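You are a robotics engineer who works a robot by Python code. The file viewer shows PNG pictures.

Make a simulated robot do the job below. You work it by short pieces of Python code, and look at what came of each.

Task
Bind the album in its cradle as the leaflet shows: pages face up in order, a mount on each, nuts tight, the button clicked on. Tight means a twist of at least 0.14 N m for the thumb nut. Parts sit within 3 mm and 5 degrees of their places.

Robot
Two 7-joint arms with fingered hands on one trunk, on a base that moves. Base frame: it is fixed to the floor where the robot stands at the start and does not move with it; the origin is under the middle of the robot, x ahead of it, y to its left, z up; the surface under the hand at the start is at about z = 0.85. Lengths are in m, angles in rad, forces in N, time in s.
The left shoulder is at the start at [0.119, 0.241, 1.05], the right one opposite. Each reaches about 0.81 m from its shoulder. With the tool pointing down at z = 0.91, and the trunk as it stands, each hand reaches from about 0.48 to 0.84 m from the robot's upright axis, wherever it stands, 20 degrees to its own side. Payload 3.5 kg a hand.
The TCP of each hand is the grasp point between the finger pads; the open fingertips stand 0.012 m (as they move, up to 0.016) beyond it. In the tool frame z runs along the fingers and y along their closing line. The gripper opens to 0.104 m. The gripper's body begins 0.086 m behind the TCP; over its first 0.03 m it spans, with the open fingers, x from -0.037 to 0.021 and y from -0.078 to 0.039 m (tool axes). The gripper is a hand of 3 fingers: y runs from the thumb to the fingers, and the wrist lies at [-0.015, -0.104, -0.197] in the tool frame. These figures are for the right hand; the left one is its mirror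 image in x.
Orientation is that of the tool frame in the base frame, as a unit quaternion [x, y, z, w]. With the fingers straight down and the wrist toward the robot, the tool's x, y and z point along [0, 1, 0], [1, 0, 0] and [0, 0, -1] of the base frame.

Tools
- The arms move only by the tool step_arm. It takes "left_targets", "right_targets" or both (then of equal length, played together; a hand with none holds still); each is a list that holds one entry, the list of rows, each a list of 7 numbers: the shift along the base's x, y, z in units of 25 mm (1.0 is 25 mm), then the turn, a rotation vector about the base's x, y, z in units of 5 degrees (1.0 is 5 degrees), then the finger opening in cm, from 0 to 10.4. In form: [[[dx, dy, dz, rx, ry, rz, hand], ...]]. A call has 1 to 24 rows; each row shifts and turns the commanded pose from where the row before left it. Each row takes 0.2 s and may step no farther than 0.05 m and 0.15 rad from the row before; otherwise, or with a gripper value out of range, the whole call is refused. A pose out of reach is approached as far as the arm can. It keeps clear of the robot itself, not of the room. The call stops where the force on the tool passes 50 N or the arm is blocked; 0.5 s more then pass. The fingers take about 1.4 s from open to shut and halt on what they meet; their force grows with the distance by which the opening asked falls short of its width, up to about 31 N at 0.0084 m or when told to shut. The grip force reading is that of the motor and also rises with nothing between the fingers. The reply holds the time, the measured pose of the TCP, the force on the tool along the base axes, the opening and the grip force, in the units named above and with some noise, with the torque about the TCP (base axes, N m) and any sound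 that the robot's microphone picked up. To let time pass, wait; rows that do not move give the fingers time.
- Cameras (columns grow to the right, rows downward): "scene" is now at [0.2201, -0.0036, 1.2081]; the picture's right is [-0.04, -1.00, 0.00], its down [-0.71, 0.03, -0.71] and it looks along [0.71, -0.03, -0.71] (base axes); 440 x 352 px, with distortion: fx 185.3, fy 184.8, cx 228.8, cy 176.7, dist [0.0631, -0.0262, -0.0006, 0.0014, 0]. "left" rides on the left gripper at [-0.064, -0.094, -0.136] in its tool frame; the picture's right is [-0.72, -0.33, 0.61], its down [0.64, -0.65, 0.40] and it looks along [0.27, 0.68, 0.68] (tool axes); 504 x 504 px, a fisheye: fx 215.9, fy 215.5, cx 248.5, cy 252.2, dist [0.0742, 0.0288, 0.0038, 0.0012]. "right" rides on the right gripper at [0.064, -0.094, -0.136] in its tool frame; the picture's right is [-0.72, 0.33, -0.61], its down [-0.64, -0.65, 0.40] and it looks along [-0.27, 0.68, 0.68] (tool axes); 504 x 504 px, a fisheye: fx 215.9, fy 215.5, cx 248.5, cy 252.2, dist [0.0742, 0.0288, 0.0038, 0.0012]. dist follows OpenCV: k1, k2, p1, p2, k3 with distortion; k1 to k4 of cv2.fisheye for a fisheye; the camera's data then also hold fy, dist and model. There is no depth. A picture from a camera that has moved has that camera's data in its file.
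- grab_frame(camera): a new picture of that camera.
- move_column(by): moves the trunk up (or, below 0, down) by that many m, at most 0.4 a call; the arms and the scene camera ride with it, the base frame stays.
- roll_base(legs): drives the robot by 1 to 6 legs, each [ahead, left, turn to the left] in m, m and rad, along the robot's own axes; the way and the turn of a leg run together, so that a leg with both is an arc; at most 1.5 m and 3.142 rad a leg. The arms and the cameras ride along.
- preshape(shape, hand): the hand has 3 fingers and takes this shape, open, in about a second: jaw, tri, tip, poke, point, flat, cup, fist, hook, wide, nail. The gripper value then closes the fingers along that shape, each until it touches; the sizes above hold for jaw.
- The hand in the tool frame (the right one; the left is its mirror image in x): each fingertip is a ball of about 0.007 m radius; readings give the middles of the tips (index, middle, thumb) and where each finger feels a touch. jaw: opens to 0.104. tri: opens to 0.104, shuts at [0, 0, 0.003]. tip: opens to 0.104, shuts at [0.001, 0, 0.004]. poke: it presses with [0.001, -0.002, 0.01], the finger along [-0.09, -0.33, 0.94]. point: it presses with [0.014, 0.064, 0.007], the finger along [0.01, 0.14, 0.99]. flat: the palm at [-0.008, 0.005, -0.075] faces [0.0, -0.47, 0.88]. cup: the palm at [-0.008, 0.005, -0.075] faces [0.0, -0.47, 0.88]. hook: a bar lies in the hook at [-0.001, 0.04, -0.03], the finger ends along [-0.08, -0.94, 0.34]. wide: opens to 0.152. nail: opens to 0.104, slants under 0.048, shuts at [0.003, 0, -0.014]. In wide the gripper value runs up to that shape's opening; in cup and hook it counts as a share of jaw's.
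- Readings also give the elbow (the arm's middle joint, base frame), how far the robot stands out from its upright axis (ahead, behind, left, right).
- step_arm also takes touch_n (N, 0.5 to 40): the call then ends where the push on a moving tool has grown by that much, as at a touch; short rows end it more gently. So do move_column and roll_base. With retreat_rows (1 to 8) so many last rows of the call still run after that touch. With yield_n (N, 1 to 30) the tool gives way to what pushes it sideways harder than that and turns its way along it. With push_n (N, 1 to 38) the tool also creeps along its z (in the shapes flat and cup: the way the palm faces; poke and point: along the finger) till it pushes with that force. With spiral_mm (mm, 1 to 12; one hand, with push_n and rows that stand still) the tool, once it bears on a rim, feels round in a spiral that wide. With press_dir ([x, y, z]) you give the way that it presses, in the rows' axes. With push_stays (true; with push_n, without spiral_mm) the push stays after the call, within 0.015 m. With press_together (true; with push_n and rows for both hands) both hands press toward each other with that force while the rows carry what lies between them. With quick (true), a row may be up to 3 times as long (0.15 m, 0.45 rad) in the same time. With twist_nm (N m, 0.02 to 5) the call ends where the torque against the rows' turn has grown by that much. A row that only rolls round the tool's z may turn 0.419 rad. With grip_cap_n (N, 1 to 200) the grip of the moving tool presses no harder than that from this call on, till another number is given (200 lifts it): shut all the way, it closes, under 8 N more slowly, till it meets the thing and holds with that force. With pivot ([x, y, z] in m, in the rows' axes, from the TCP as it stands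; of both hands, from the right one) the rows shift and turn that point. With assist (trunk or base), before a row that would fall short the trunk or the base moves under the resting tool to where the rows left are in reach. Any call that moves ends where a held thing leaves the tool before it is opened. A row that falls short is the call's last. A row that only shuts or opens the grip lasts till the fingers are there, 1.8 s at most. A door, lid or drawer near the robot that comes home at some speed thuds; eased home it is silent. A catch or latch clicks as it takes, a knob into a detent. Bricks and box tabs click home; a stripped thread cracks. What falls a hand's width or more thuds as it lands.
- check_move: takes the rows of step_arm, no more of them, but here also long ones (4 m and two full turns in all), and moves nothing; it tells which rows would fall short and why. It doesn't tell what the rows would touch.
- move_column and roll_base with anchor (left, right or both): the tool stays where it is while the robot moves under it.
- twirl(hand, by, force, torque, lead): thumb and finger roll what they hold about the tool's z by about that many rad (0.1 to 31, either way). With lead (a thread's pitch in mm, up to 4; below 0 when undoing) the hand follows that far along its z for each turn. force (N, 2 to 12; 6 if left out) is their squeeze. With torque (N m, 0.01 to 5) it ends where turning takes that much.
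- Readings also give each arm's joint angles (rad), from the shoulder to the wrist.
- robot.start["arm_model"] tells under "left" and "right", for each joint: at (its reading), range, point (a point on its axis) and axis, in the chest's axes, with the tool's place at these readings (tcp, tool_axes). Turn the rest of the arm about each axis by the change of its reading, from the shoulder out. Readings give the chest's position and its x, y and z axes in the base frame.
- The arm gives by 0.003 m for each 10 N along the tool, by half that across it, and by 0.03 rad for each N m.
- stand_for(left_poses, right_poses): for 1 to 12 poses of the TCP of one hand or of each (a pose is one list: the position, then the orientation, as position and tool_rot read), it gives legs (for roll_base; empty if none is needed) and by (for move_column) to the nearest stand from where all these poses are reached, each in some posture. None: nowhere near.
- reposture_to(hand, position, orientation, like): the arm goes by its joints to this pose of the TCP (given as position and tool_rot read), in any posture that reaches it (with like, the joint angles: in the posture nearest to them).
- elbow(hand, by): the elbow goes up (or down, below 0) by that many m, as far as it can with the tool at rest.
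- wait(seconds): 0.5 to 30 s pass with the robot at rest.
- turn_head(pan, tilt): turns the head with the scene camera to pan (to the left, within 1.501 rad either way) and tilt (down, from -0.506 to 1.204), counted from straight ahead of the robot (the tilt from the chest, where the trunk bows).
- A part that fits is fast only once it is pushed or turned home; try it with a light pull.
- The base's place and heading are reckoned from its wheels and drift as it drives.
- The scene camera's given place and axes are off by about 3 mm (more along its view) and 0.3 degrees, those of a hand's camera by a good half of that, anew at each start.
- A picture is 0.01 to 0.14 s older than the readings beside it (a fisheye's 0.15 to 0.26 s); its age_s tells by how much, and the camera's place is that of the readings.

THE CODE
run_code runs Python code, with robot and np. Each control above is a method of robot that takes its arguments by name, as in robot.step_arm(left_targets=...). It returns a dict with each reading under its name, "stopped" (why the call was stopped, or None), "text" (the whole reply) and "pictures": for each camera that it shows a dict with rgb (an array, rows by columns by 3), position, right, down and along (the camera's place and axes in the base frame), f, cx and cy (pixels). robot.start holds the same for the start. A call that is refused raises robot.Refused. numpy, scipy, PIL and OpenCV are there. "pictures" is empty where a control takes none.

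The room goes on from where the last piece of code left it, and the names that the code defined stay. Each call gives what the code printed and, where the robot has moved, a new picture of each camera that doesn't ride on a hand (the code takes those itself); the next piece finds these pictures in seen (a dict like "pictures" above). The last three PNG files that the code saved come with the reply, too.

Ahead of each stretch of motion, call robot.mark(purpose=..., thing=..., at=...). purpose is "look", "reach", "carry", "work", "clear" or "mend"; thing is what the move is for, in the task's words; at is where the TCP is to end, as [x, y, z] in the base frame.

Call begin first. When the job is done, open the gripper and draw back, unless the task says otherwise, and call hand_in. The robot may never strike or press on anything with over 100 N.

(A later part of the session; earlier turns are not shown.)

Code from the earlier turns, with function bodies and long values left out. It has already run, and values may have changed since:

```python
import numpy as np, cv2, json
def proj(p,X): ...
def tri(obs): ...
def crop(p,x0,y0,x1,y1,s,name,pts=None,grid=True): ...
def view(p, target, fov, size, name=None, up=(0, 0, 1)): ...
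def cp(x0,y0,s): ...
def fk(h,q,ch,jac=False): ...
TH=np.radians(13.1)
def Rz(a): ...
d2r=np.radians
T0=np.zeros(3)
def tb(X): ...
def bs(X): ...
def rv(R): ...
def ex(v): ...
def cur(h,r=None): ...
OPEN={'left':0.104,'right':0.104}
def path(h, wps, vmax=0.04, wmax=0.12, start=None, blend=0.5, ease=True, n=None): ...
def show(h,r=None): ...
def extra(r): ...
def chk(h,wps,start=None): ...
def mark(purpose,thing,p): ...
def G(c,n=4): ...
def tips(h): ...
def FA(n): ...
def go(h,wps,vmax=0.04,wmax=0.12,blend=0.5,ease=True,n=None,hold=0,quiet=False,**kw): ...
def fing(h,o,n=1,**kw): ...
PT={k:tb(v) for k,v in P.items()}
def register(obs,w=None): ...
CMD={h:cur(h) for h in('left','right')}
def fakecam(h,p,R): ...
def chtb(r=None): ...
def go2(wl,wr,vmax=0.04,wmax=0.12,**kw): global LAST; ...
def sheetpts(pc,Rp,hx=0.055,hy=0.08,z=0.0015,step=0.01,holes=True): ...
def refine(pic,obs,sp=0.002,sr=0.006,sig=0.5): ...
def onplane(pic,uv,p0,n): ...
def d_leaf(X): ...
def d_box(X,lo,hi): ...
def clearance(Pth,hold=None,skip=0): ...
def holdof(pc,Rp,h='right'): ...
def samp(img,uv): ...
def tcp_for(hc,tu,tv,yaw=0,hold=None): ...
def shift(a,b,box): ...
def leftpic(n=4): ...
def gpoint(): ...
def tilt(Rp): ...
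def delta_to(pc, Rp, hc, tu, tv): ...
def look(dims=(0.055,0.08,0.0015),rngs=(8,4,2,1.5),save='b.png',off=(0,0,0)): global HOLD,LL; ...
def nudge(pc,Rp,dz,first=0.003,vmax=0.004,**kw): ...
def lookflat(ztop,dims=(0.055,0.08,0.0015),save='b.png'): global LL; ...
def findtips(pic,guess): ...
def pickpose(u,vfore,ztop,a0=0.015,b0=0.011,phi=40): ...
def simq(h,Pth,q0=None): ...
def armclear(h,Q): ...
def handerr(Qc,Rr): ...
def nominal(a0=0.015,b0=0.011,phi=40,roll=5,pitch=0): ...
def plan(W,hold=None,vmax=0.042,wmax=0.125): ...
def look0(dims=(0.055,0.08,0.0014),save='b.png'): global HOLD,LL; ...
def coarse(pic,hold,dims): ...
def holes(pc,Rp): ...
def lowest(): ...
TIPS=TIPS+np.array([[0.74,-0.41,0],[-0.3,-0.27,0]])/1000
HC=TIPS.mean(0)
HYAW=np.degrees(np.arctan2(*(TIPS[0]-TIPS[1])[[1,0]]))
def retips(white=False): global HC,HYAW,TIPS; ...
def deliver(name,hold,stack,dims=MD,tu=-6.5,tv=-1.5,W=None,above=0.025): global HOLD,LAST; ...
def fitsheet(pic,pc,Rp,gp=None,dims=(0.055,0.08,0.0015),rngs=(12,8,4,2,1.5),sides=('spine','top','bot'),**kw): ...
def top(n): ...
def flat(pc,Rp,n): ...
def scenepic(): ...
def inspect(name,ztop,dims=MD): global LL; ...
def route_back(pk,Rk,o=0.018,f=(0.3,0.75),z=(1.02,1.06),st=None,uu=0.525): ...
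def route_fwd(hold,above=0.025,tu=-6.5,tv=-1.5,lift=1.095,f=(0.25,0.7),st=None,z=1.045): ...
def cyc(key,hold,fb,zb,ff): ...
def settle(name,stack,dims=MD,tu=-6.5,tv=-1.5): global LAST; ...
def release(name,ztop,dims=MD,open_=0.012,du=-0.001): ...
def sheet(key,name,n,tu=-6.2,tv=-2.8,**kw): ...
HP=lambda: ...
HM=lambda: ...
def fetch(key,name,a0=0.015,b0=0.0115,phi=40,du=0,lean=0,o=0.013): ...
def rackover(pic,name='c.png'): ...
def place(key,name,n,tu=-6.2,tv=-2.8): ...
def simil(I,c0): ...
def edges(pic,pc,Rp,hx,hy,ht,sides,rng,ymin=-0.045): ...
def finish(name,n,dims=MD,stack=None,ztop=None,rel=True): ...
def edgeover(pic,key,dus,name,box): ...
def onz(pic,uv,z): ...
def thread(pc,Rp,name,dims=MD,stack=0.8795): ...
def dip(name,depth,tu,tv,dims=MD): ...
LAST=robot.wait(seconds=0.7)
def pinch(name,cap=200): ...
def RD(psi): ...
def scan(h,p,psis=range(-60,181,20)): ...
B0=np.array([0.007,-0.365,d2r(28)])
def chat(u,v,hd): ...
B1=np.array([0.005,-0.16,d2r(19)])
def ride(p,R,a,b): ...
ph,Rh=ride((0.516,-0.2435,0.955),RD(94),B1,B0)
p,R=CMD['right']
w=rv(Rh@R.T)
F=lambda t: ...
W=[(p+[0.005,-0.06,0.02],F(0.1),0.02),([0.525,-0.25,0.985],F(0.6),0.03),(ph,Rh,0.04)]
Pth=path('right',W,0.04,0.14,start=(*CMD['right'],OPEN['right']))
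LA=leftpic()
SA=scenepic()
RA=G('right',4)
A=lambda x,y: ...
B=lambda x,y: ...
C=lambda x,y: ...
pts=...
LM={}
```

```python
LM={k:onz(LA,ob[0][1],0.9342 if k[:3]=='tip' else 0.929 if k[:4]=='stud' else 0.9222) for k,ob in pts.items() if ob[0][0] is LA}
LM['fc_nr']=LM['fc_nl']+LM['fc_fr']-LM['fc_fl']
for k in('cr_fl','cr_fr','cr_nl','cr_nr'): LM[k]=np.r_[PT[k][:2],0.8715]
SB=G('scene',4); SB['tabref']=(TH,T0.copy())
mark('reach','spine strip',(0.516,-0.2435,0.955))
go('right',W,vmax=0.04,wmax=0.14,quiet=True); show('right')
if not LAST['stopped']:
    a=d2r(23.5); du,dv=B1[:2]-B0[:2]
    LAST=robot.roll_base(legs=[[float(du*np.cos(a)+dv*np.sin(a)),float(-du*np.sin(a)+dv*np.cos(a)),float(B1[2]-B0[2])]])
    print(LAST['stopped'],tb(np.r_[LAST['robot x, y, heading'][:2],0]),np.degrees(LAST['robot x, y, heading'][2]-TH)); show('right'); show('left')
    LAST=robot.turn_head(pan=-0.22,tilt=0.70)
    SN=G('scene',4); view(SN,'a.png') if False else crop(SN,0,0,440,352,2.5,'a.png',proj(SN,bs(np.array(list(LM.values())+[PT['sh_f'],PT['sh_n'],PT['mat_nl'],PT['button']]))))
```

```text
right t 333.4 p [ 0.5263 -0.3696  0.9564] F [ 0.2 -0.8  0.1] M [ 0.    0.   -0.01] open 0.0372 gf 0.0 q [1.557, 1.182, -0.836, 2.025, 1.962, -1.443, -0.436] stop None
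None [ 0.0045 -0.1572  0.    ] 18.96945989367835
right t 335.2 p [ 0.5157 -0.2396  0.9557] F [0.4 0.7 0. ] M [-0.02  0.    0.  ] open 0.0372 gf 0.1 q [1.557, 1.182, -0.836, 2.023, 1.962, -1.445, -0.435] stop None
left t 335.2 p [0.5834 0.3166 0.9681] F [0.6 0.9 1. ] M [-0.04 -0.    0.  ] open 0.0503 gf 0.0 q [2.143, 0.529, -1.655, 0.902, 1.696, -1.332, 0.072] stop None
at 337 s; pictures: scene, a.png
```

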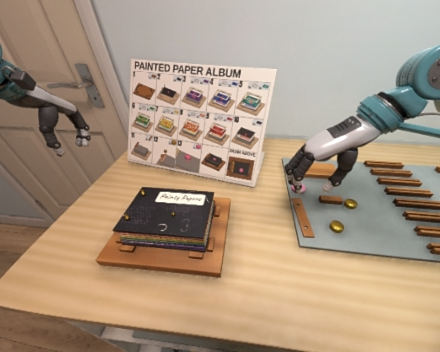

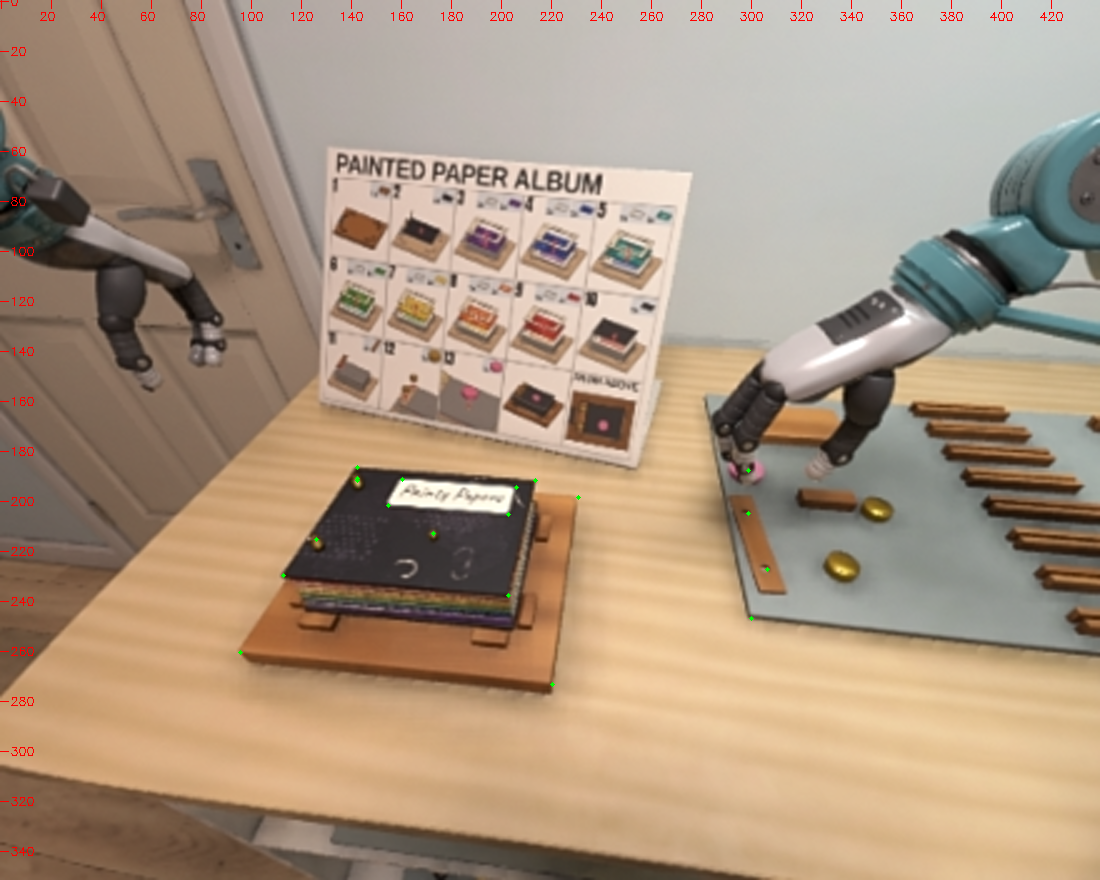

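```python
CMD['right']=cur('right'); CMD['left']=cur('left')
SN=G('scene',6); RN=G('right',4)
crop(SN,88,175,240,285,7,'a.png',proj(SN,bs(np.array(list(LM.values())))))
crop(SN,125,130,265,190,8,'b.png')
crop(RN,120,150,400,420,4,'c.png',proj(RN,bs(np.array([PT[k] for k in('sh_f','sh_n','mat_nl','button','nutA','nutB')]))))
```

```text
at 337 s; pictures: a.png, b.png, c.png
```

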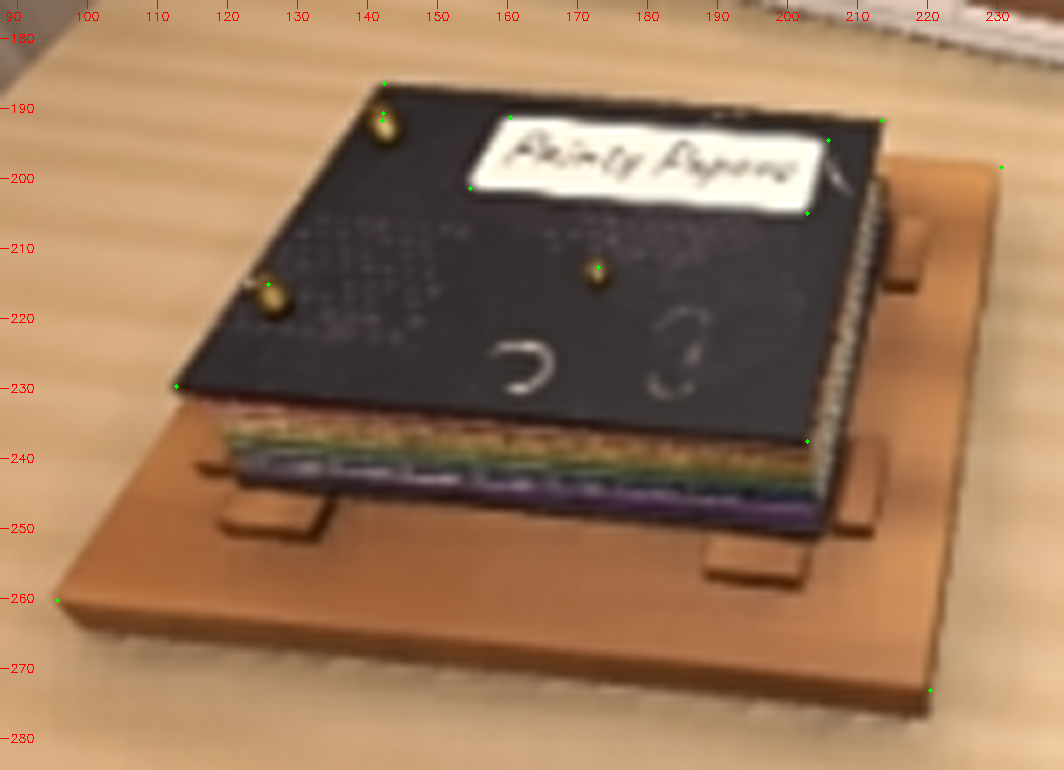

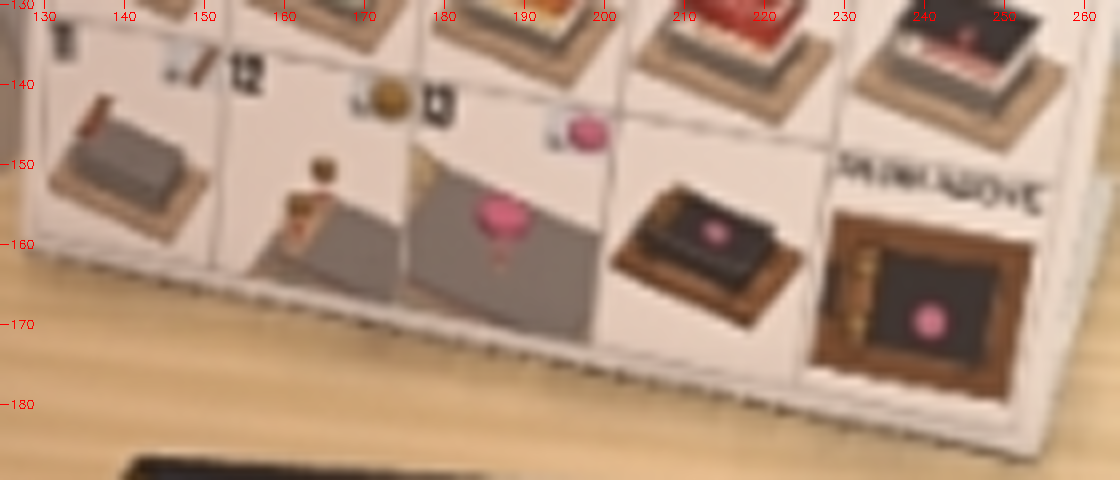

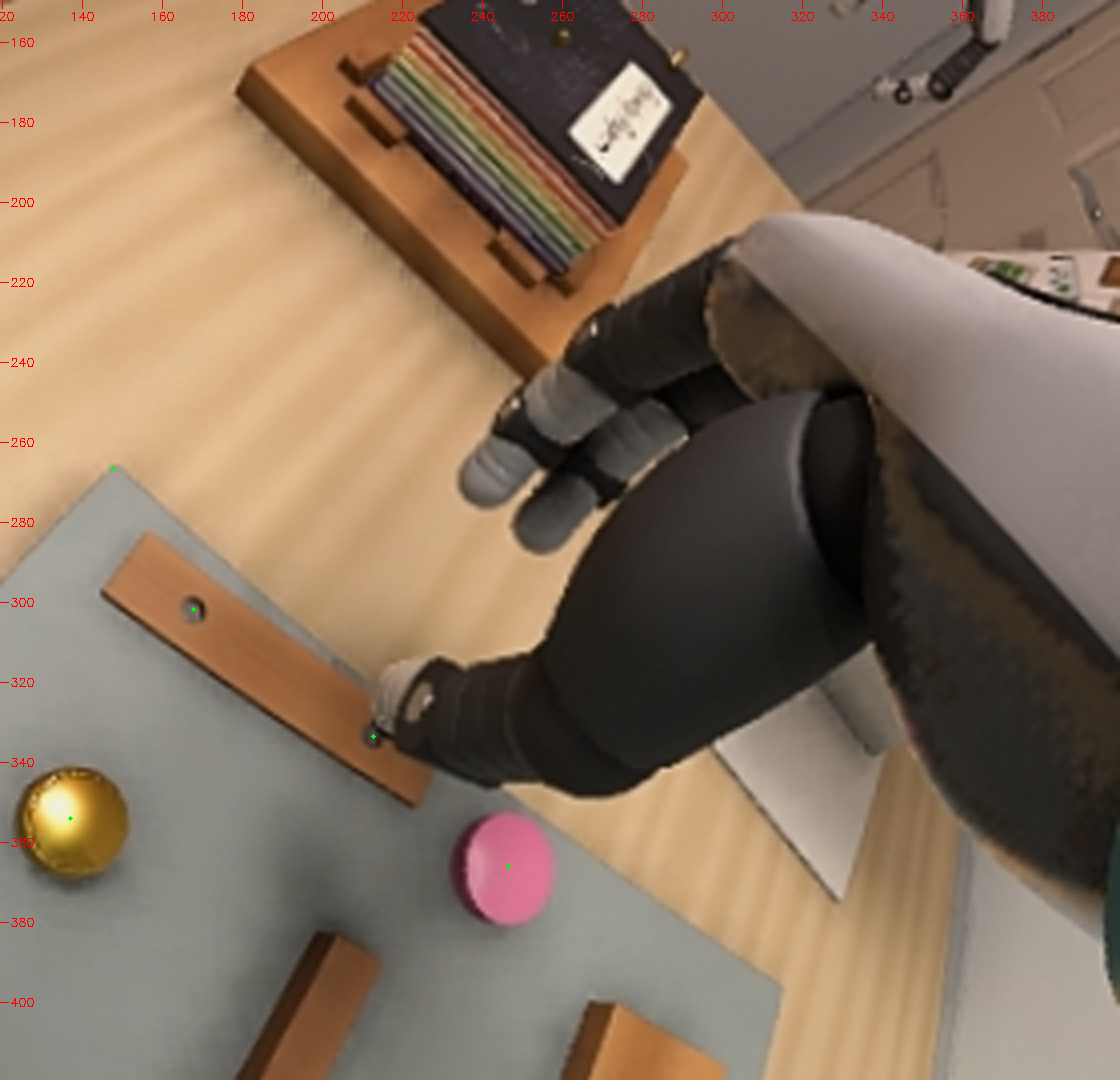

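```python
A=lambda x,y: np.array(cp(88,175,7)(x,y)); C=lambda x,y: np.array(cp(120,150,4)(x,y))
obs=[(SN,LM['fc_fl'],A(379,85)),(SN,LM['fc_fr'],A(882,121)),(SN,LM['fc_nl'],A(173,385)),(SN,LM['lab_fl'],A(506,117)),(SN,LM['lab_fr'],A(827,139)),(SN,LM['lab_nl'],A(467,187)),(SN,LM['lab_nr'],A(808,213)),
(SN,LM['cr_nl'],A(52,597)),(SN,LM['cr_fr'],A(999,164)),(SN,LM['cr_nr'],A(929,690)),(RN,PT['sh_n'],C(193,610)),(RN,PT['mat_nl'],C(116,464)),(RN,PT['button'],C(508,868))]
register(obs); CMD['right']=cur('right'); CMD['left']=cur('left')
mark('reach','spine strip',(0.5155,-0.2427,0.862))
LAST=robot.preshape(shape='nail',hand='right'); OPEN['right']=0.104; show('right'); print(LAST['right_fingertips'],LAST['right_shape']); print(LAST['text'][:1500])
RN2=G('right',4); crop(RN2,120,150,400,420,4,'c.png',proj(RN2,bs(np.array([PT[k] for k in('sh_f','sh_n','mat_nl','button','nutA','nutB')]))))
```

```text
[-0.      0.0007 -0.0004] [ 0.5 -0.4 -0.2 -0.2  0.2  0.1  0.3 -0.1 -0.1  0.   0.2  0.1 -0.4 -0.1  0.4  0.4  0.1  0.4 -0.2 -0.2  0.4 -0.6 -0.7  0.7  0.1 -0.8]
right t 337.5 p [ 0.5157 -0.2399  0.9557] F [-0.1  0.2 -0.4] M [-0.01 -0.01  0.  ] open 0.1007 gf 0.0 q [1.557, 1.182, -0.836, 2.023, 1.962, -1.445, -0.435] stop None
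[[-0.0001, 0.0579, 0.0028], [-0.0084, -0.0043, -0.0432], [0.0005, -0.0578, 0.0024]] nail
time: 337.5
left_position: [0.4869, 0.4433, 0.9682]
left_tool_rot: [0.607, 0.788, -0.081, -0.063]
left_contact_force: [0.3, 0.3, 0.3]
left_moment: [0.0, 0.04, 0.02]
left_opening: 0.0503
left_finger_force: 0.1
left_shape: jaw
left_fingertips: [[-0.0055, 0.0317, 0.0038], [0.0108, 0.032, 0.0044], [-0.0007, -0.0336, 0.0038]]
left_joint angles: [2.143, 0.529, -1.655, 0.902, 1.696, -1.332, 0.072]
left_elbow: [0.1604, 0.3638, 1.1227]
right_position: [0.5509, -0.1134, 0.9557]
right_tool_rot: [-0.152, 0.988, 0.001, -0.001]
right_contact_force: [-0.2, 0.2, -0.4]
right_moment: [-0.01, -0.01, 0.0]
right_opening: 0.1007
right_finger_force: 0.0
right_shape: nail
right_fingertips: [[-0.0001, 0.0579, 0.0028], [-0.0084, -0.0043, -0.0432], [0.0005, -0.0578, 0.0024]]
right_joint angles: [1.557, 1.182, -0.836, 2.023, 1.962, -1.445, -0.435]
right_elbow: [0.5246, -0.4479, 1.0268]
trunk travel left (down, up): [-0.147, 0.607]
robot x, y, heading: [0.0319, -0.1519, 0.566]
stands out: [0.776, 0.24, 0.431, 0.585]
chest position: [0.1201, -0.0993, 1.0525]
chest axes: [[0.8092, 0.5157, -0.2815], [-0.5374, 0.8433, 0.0], [0.2374, 0.1513, 0.9596]]
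head pan, tilt: [-0.222, 0.7]
at 337 s; pictures: scene, c.png
```

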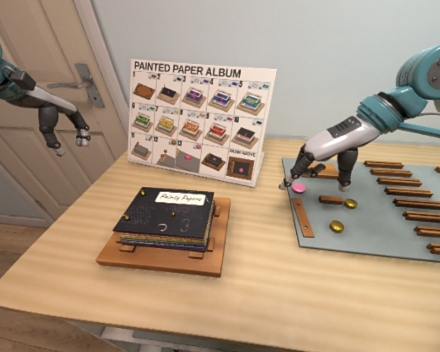

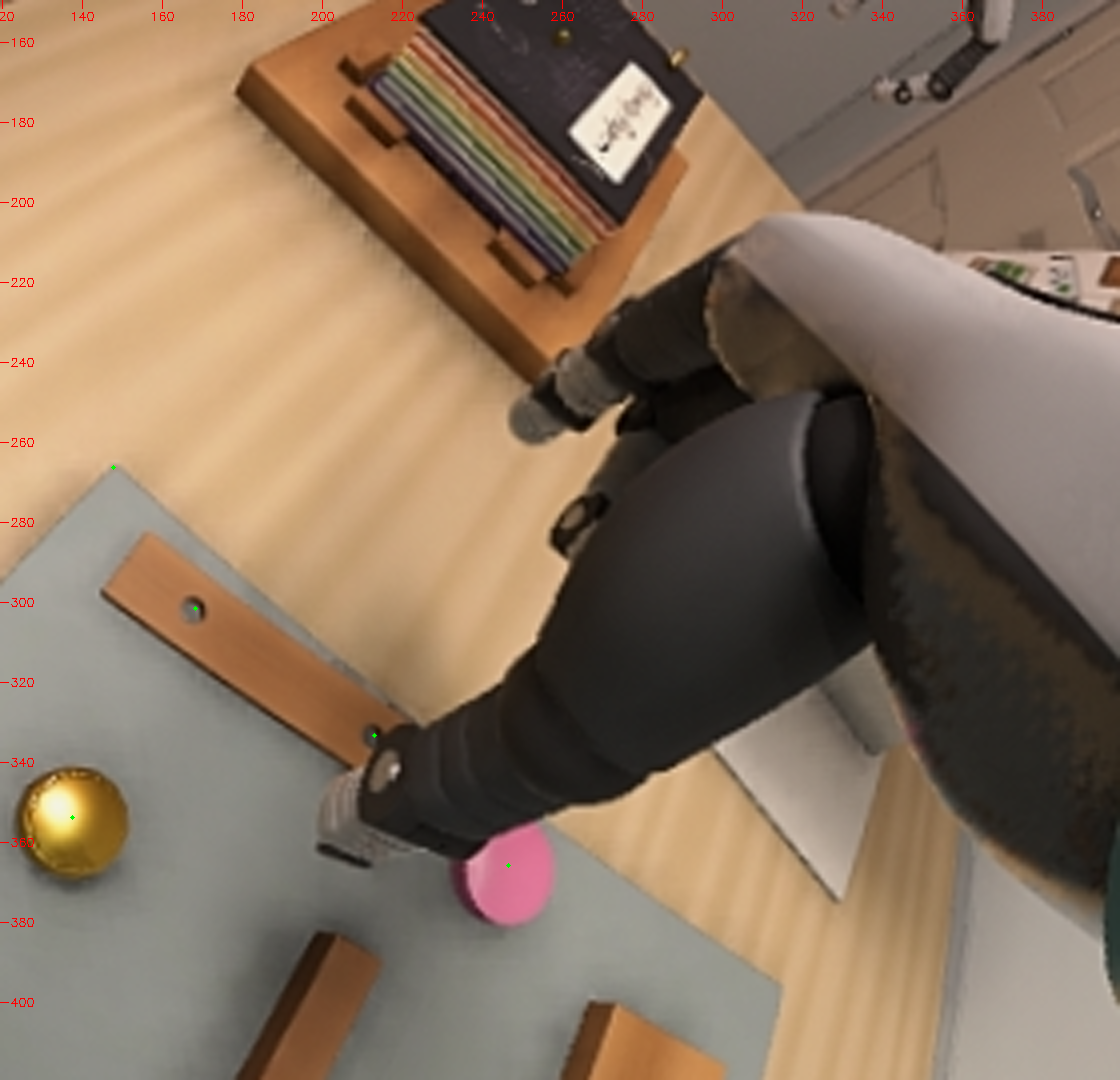

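```python
C=lambda x,y: np.array(cp(120,150,4)(x,y))
crop(RN,135,270,240,360,10,'a.png'); crop(SN,285,190,325,245,18,'b.png')
print(cur('left'))
for psi,pl in [(-57,(0.506,0.24,0.90)),(-50,(0.51,0.245,0.895)),(-45,(0.515,0.25,0.895))]:
    Fk=fakecam('left',np.array(pl),RD(psi)); print(psi,'cam',tb(Fk['position']))
    print({k:np.round(proj(Fk,bs(LM[k][None]))[0]).tolist() for k in('tip_f','tip_n','stud_top','fc_fl','fc_nl','fc_nr','fc_fr')},'tcp',proj(Fk,bs(np.array([pl]))))
    chk('left',[(np.array(pl)+[0.02,0.03,0.05],RD(psi),0.03),(pl,RD(psi),0.02)])
    Pth=path('left',[(np.array(pl)+[0.02,0.03,0.05],ex(0.7*rv(RD(psi)@cur('left')[1].T))@cur('left')[1],0.03),(pl,RD(psi),0.02)],0.04,0.12); Q=simq('left',Pth); print(len(Pth),Q[-1],fk('left',Q[-1],chtb())[2][3])
crop(G('left',2),0,0,504,504,2,'c.png')
```

```text
(array([0.5834, 0.3163, 0.9682]), array([[-0.0224,  0.9787, -0.2041],
       [ 0.9997,  0.0221, -0.0036],
       [ 0.001 , -0.2042, -0.9789]]))
-57 cam [0.4011 0.284  1.036 ]
{'tip_f': [265.0, 147.0], 'tip_n': [328.0, 117.0], 'stud_top': [306.0, 92.0], 'fc_fl': [251.0, 175.0], 'fc_nl': [364.0, 126.0], 'fc_nr': [334.0, 61.0], 'fc_fr': [263.0, 101.0]} tcp [[256.1823 294.1157]]
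every row is in reach
left fingertips at the last pose, as now bent (base frame): [[0.449, 0.325, 0.896], [0.461, 0.337, 0.896], [0.406, 0.374, 0.897]]
12 [ 1.8842  0.8249 -1.4458  1.3931  2.0149 -1.2492 -0.7987] [0.1872 0.3725 1.0567]
-50 cam [0.4006 0.2759 1.031 ]
{'tip_f': [281.0, 133.0], 'tip_n': [350.0, 106.0], 'stud_top': [330.0, 77.0], 'fc_fl': [264.0, 161.0], 'fc_nl': [388.0, 119.0], 'fc_nr': [363.0, 45.0], 'fc_fr': [283.0, 84.0]} tcp [[256.1823 294.1157]]
every row is in reach
left fingertips at the last pose, as now bent (base frame): [[0.455, 0.333, 0.891], [0.465, 0.347, 0.891], [0.406, 0.376, 0.892]]
11 [ 1.89    0.8527 -1.4722  1.4379  1.964  -1.1738 -0.6723] [0.1798 0.3765 1.0571]
-45 cam [0.4033 0.2712 1.031 ]
{'tip_f': [297.0, 125.0], 'tip_n': [372.0, 101.0], 'stud_top': [352.0, 68.0], 'fc_fl': [278.0, 153.0], 'fc_nl': [412.0, 118.0], 'fc_nr': [389.0, 37.0], 'fc_fr': [302.0, 73.0]} tcp [[256.1823 294.1157]]
every row is in reach
left fingertips at the last pose, as now bent (base frame): [[0.46, 0.341, 0.891], [0.469, 0.356, 0.891], [0.408, 0.38, 0.892]]
10 [ 1.9013  0.8622 -1.4894  1.4519  1.9258 -1.134  -0.5815] [0.1772 0.3777 1.059 ]
at 337 s; pictures: scene, a.png, b.png, c.png
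```

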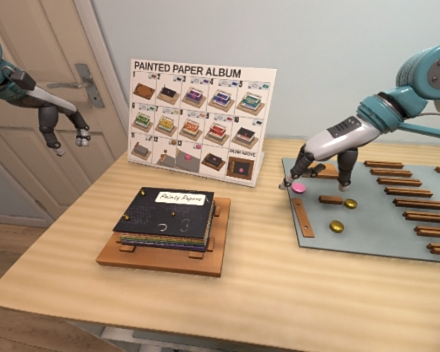

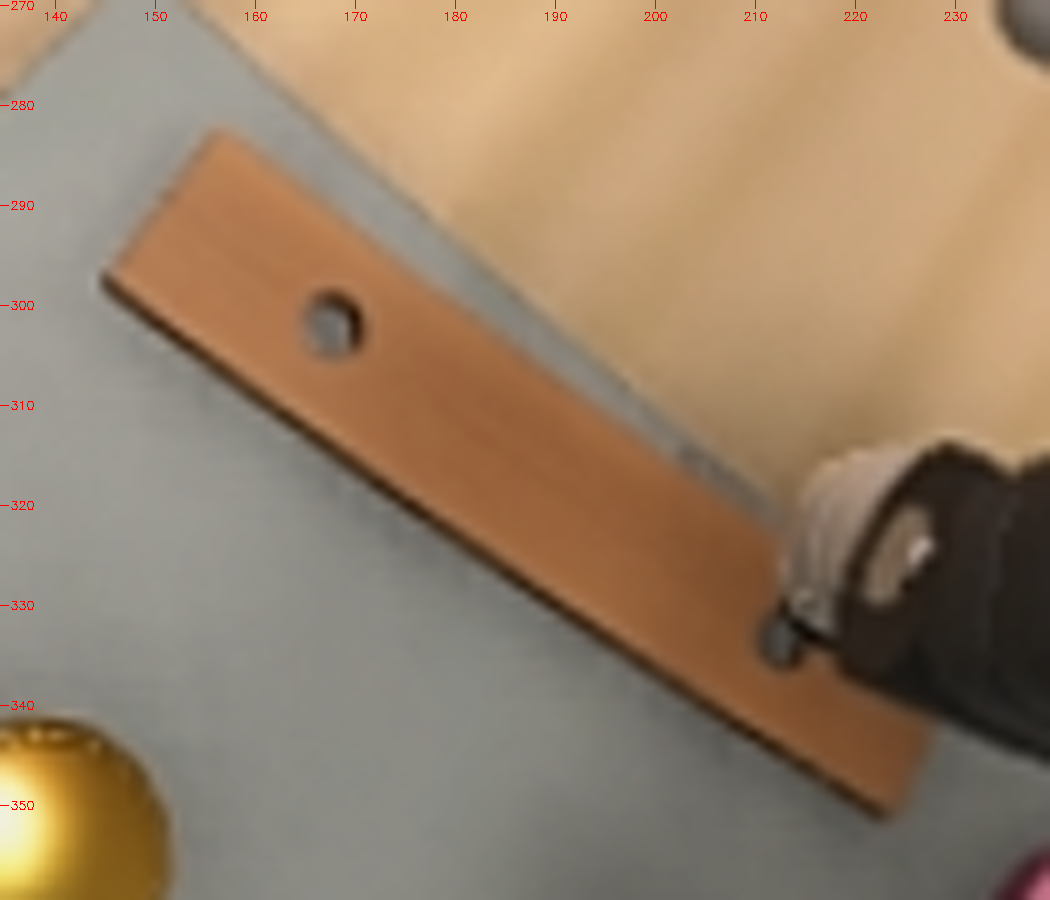

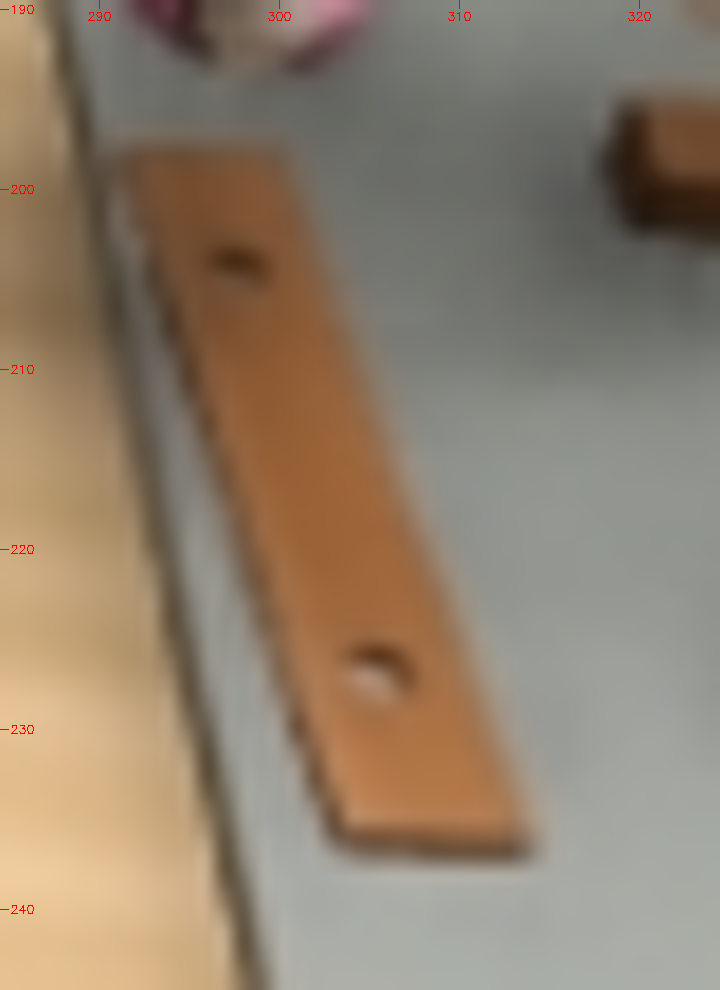

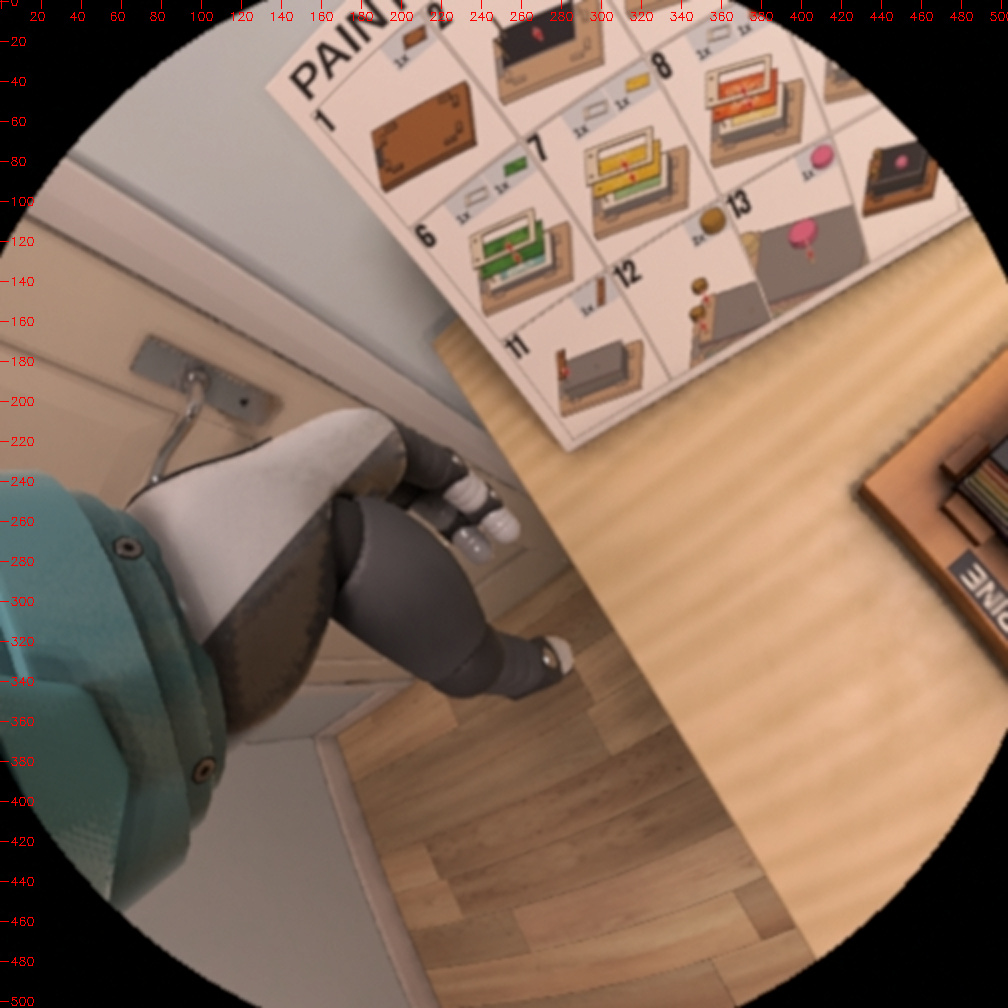

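```python
A=lambda x,y: np.array(cp(135,270,10)(x,y)); B=lambda x,y: np.array(cp(285,190,18)(x,y))
for k,ob in {'nl':[(RN,A(217,126)),(SN,B(338,822))],'nr':[(RN,A(106,270)),(SN,B(538,835))],'fr':[(RN,A(893,806)),(SN,B(290,148))],'hn':[(RN,A(333,324)),(SN,B(378,672))],'hf':[(RN,A(783,641)),(SN,B(240,268))]}.items():
    X,e=tri(ob); print(k,tb(X),np.array(e).tolist(),onz(RN,ob[0][1],0.862))
ps=np.array([0.5157,-0.2437,0.885]); pl=np.array([0.52,0.228,0.895]); Rl=RD(-50)
mark('reach','spine strip',ps-[0,0,0.023])
go2([(pl+[0.02,0.03,0.05],ex(0.7*rv(Rl@CMD['left'][1].T))@CMD['left'][1],0.02),(pl,Rl,0.01)],[(ps+[0,0,0.025],RD(94),0.03),(ps,RD(94),0.03)],vmax=0.035,wmax=0.12)
print(LAST['right_fingertips'],tips('right'))
R1s=G('right',4); crop(R1s,160,220,320,360,6,'a.png',proj(R1s,bs(np.vstack([tips('right'),[PT['sh_n'],PT['sh_f']]]))))
LN=G('left',6); crop(LN,220,40,440,220,5,'b.png',proj(LN,bs(np.array(list(LM.values())))))
```

```text
nl [ 0.461  -0.2357  0.863 ] [[1.4, -0.0], [0.5, 0.7]] [ 0.4598 -0.2364  0.862 ]
nr [ 0.4619 -0.2574  0.8639] [[1.0, -0.0], [0.4, 0.4]] [ 0.4611 -0.2575  0.862 ]
fr [ 0.5701 -0.2493  0.8645] [[0.4, -0.0], [0.1, 0.2]] [ 0.5709 -0.2487  0.862 ]
hn [ 0.4842 -0.2445  0.8619] [[0.6, -0.0], [0.2, 0.3]] [ 0.4837 -0.2451  0.862 ]
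hf [ 0.549  -0.2397  0.8616] [[0.6, -0.0], [0.1, 0.2]] [ 0.5482 -0.2403  0.862 ]
  > left joints allow a turn about the tool's z of: [1.047, -3.491]
  > right joints allow a turn about the tool's z of: [1.222, -2.793]
left t 340.0 p [0.5212 0.228  0.8953] F [0.2 0.1 0.5] M [0.02 0.04 0.02] open 0.0122 gf 0.0 q [1.855, 0.805, -1.433, 1.428, 1.922, -1.168, -0.635] stop None
right t 340.0 p [ 0.5151 -0.2424  0.8852] F [-0.2  0.3 -0.6] M [-0.04 -0.03 -0.01] open 0.0302 gf 0.1 q [1.363, 1.25, -0.887, 2.079, 1.873, -1.269, -0.541] stop None
[[0.0011, 0.0205, -0.0132], [-0.0088, -0.0036, -0.0483], [0.0022, -0.0244, -0.0152]] [[ 0.5126 -0.222   0.8984]
 [ 0.5242 -0.2455  0.9335]
 [ 0.5146 -0.2669  0.9003]]
at 340 s; pictures: scene, a.png, b.png
```

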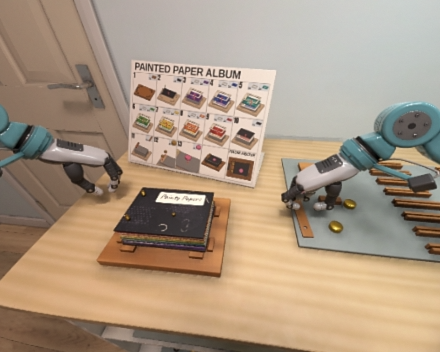

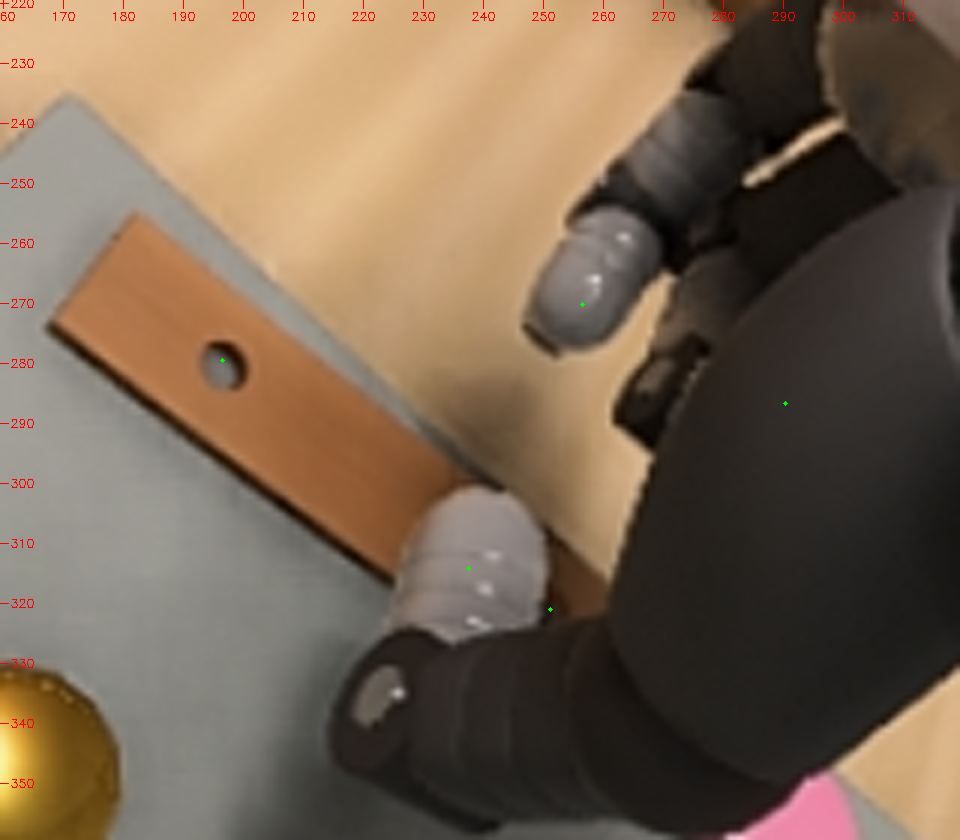

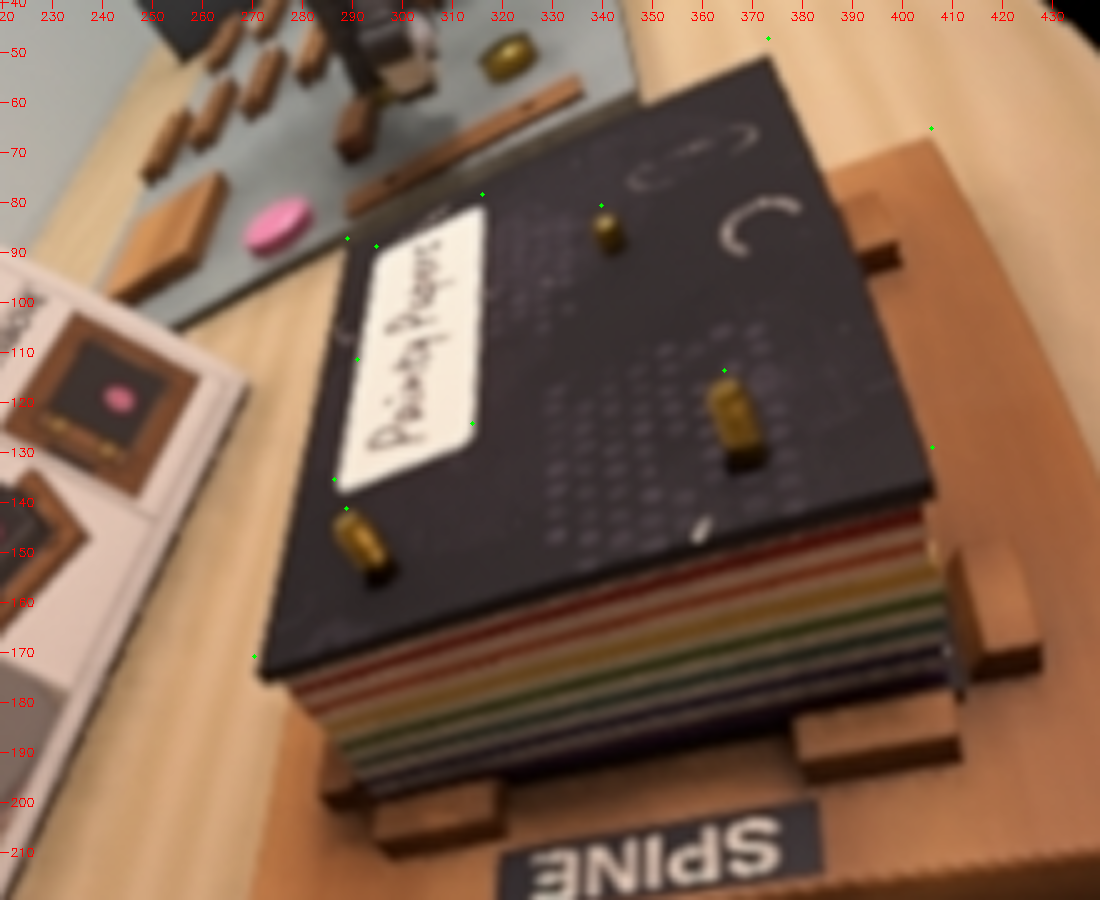

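```python
p,R=CMD['right']; p1=p+[0.0024,-0.001,0]; p1[2]=0.8595
go('right',[(p1+[0,0,0.008],R,0.026),(p1,R,0.026)],vmax=0.012,quiet=True); show('right'); print(LAST['right_fingertips'],tips('right'))
if not LAST['stopped'] and abs(LAST['right_contact_force'][2])<3:
    fing('right',0.026,4,quiet=True,push_n=3); extra(LAST); show('right'); print(LAST['right_fingertips'],tips('right'),LAST.get('right_touch'))
    R2s=G('right',2); crop(R2s,160,220,320,360,6,'a.png')
    crop(G('left',3),270,30,360,100,10,'b.png')
```

```text
right t 341.2 p [ 0.5175 -0.2456  0.86  ] F [-0.3  0.3  0.5] M [-0.01 -0.02  0.01] open 0.0265 gf 0.1 q [1.3, 1.258, -0.909, 2.075, 1.84, -1.211, -0.585] stop None
[[0.0016, 0.0199, -0.0141], [-0.0084, -0.0046, -0.0465], [0.0023, -0.0204, -0.015]] [[ 0.5146 -0.2259  0.8741]
 [ 0.5263 -0.2497  0.9065]
 [ 0.5167 -0.2662  0.875 ]]
  > left_mean force: [-0.27, -0.21, -0.2]
  > right_mean force: [0.14, -0.11, -0.12]
  > right joints allow a turn about the tool's z of: [1.222, -2.793]
right t 342.4 p [ 0.5177 -0.2445  0.8539] F [-0.5  0.9  0.3] M [-0.04  0.03  0.03] open 0.0265 gf 0.0 q [1.29, 1.258, -0.913, 2.075, 1.833, -1.201, -0.59] stop None
[[0.0016, 0.0199, -0.0141], [-0.0084, -0.0046, -0.0465], [0.0023, -0.0204, -0.015]] [[ 0.5147 -0.2248  0.868 ]
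 [ 0.5265 -0.2486  0.9004]
 [ 0.5168 -0.2651  0.8689]] None
at 342 s; pictures: scene, a.png, b.png
```

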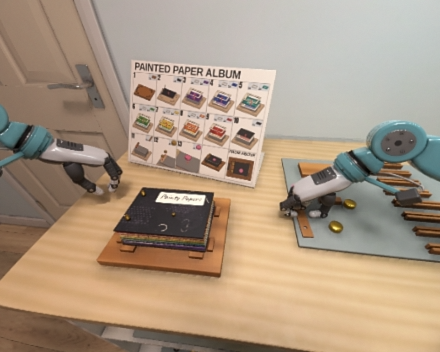

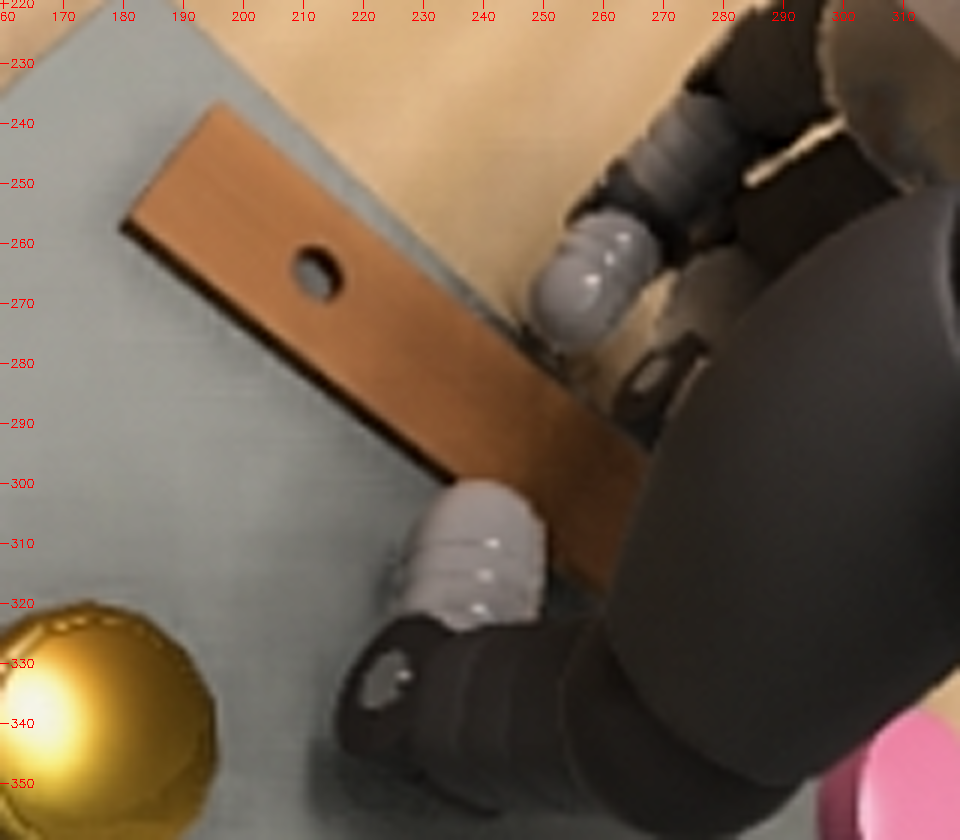

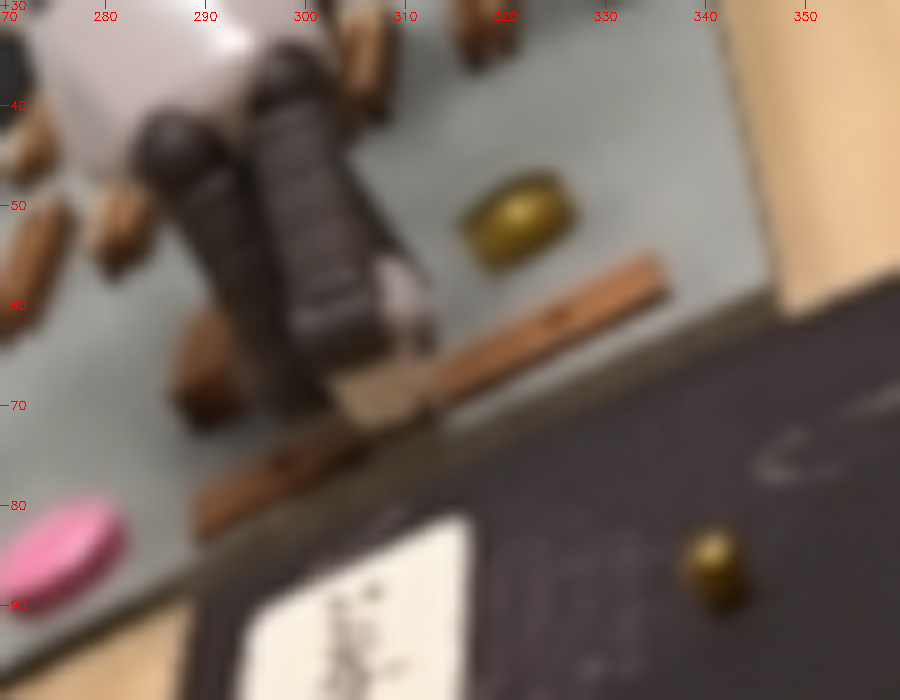

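```python
fing('right',0.026,4,quiet=True,push_n=3); extra(LAST); show('right'); print(LAST['right_fingertips'],tips('right'),LAST.get('right_touch'))
R2s=G('right',2); crop(R2s,160,220,320,360,6,'a.png')
crop(G('left',3),270,30,360,100,10,'b.png')
```

```text
> left_mean force: [-0.16, -0.19, -0.25]
  > right_mean force: [-0.04, 0.14, 0.88]
  > right_touch: [[0.0055, 0.0159, -0.0071], -, [0.0014, -0.0208, -0.0069]]
  > right joints allow a turn about the tool's z of: [1.222, -2.967]
right t 343.4 p [ 0.5182 -0.2439  0.8524] F [0.9 0.5 4.6] M [0.01 0.02 0.01] open 0.0264 gf 0.3 q [1.283, 1.26, -0.915, 2.073, 1.827, -1.194, -0.595] stop None
[[0.0016, 0.0199, -0.0141], [-0.0084, -0.0046, -0.0465], [0.0023, -0.0204, -0.015]] [[ 0.5153 -0.2242  0.8666]
 [ 0.5269 -0.2481  0.8989]
 [ 0.5173 -0.2644  0.8673]] [[0.0055, 0.0159, -0.0071], None, [0.0014, -0.0208, -0.0069]]
at 343 s; pictures: scene, a.png, b.png
```

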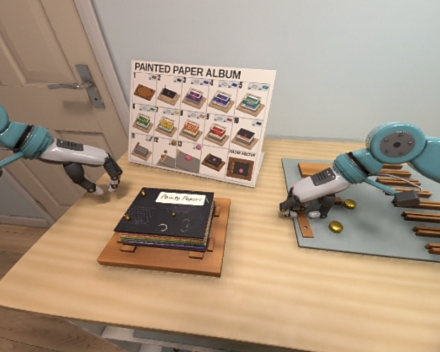

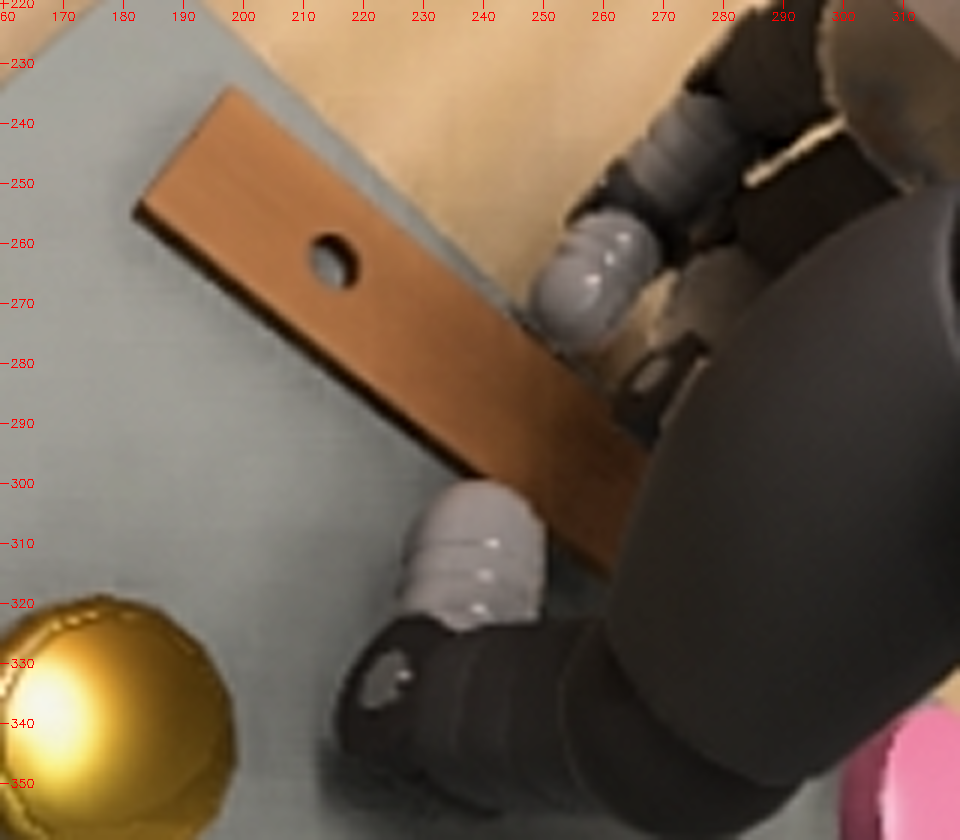

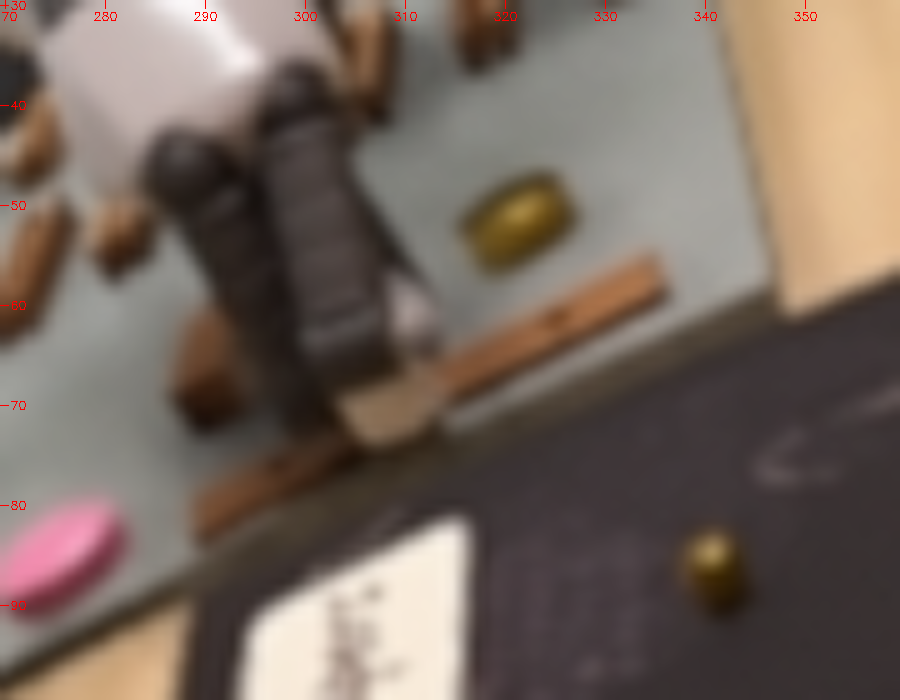

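```python
fing('right',0.0,1,quiet=True,push_n=3,grip_cap_n=5); extra(LAST); show('right'); print(LAST['right_fingertips'],LAST.get('right_touch'))
if LAST['right_finger_force']<4:
    fing('right',0.0,3,quiet=True,push_n=3); show('right'); print(LAST['right_fingertips'],LAST.get('right_touch'))
R2s=G('right',2); crop(R2s,160,220,320,360,6,'a.png')
```

```text
> right_touch: [[0.0034, 0.011, -0.0083], -, [0.002, -0.0121, -0.0101]]
  > right joints allow a turn about the tool's z of: [1.222, -2.967]
right t 344.1 p [ 0.5177 -0.2447  0.8515] F [1.5 1.8 4.6] M [-0.01  0.02 -0.05] open 0.019 gf 4.1 q [1.283, 1.258, -0.915, 2.073, 1.827, -1.192, -0.593] stop None
[[0.0035, 0.0158, -0.0145], [-0.0084, -0.0046, -0.0465], [0.0028, -0.0169, -0.0149]] [[0.0034, 0.011, -0.0083], None, [0.002, -0.0121, -0.0101]]
at 344 s; pictures: scene, a.png
```

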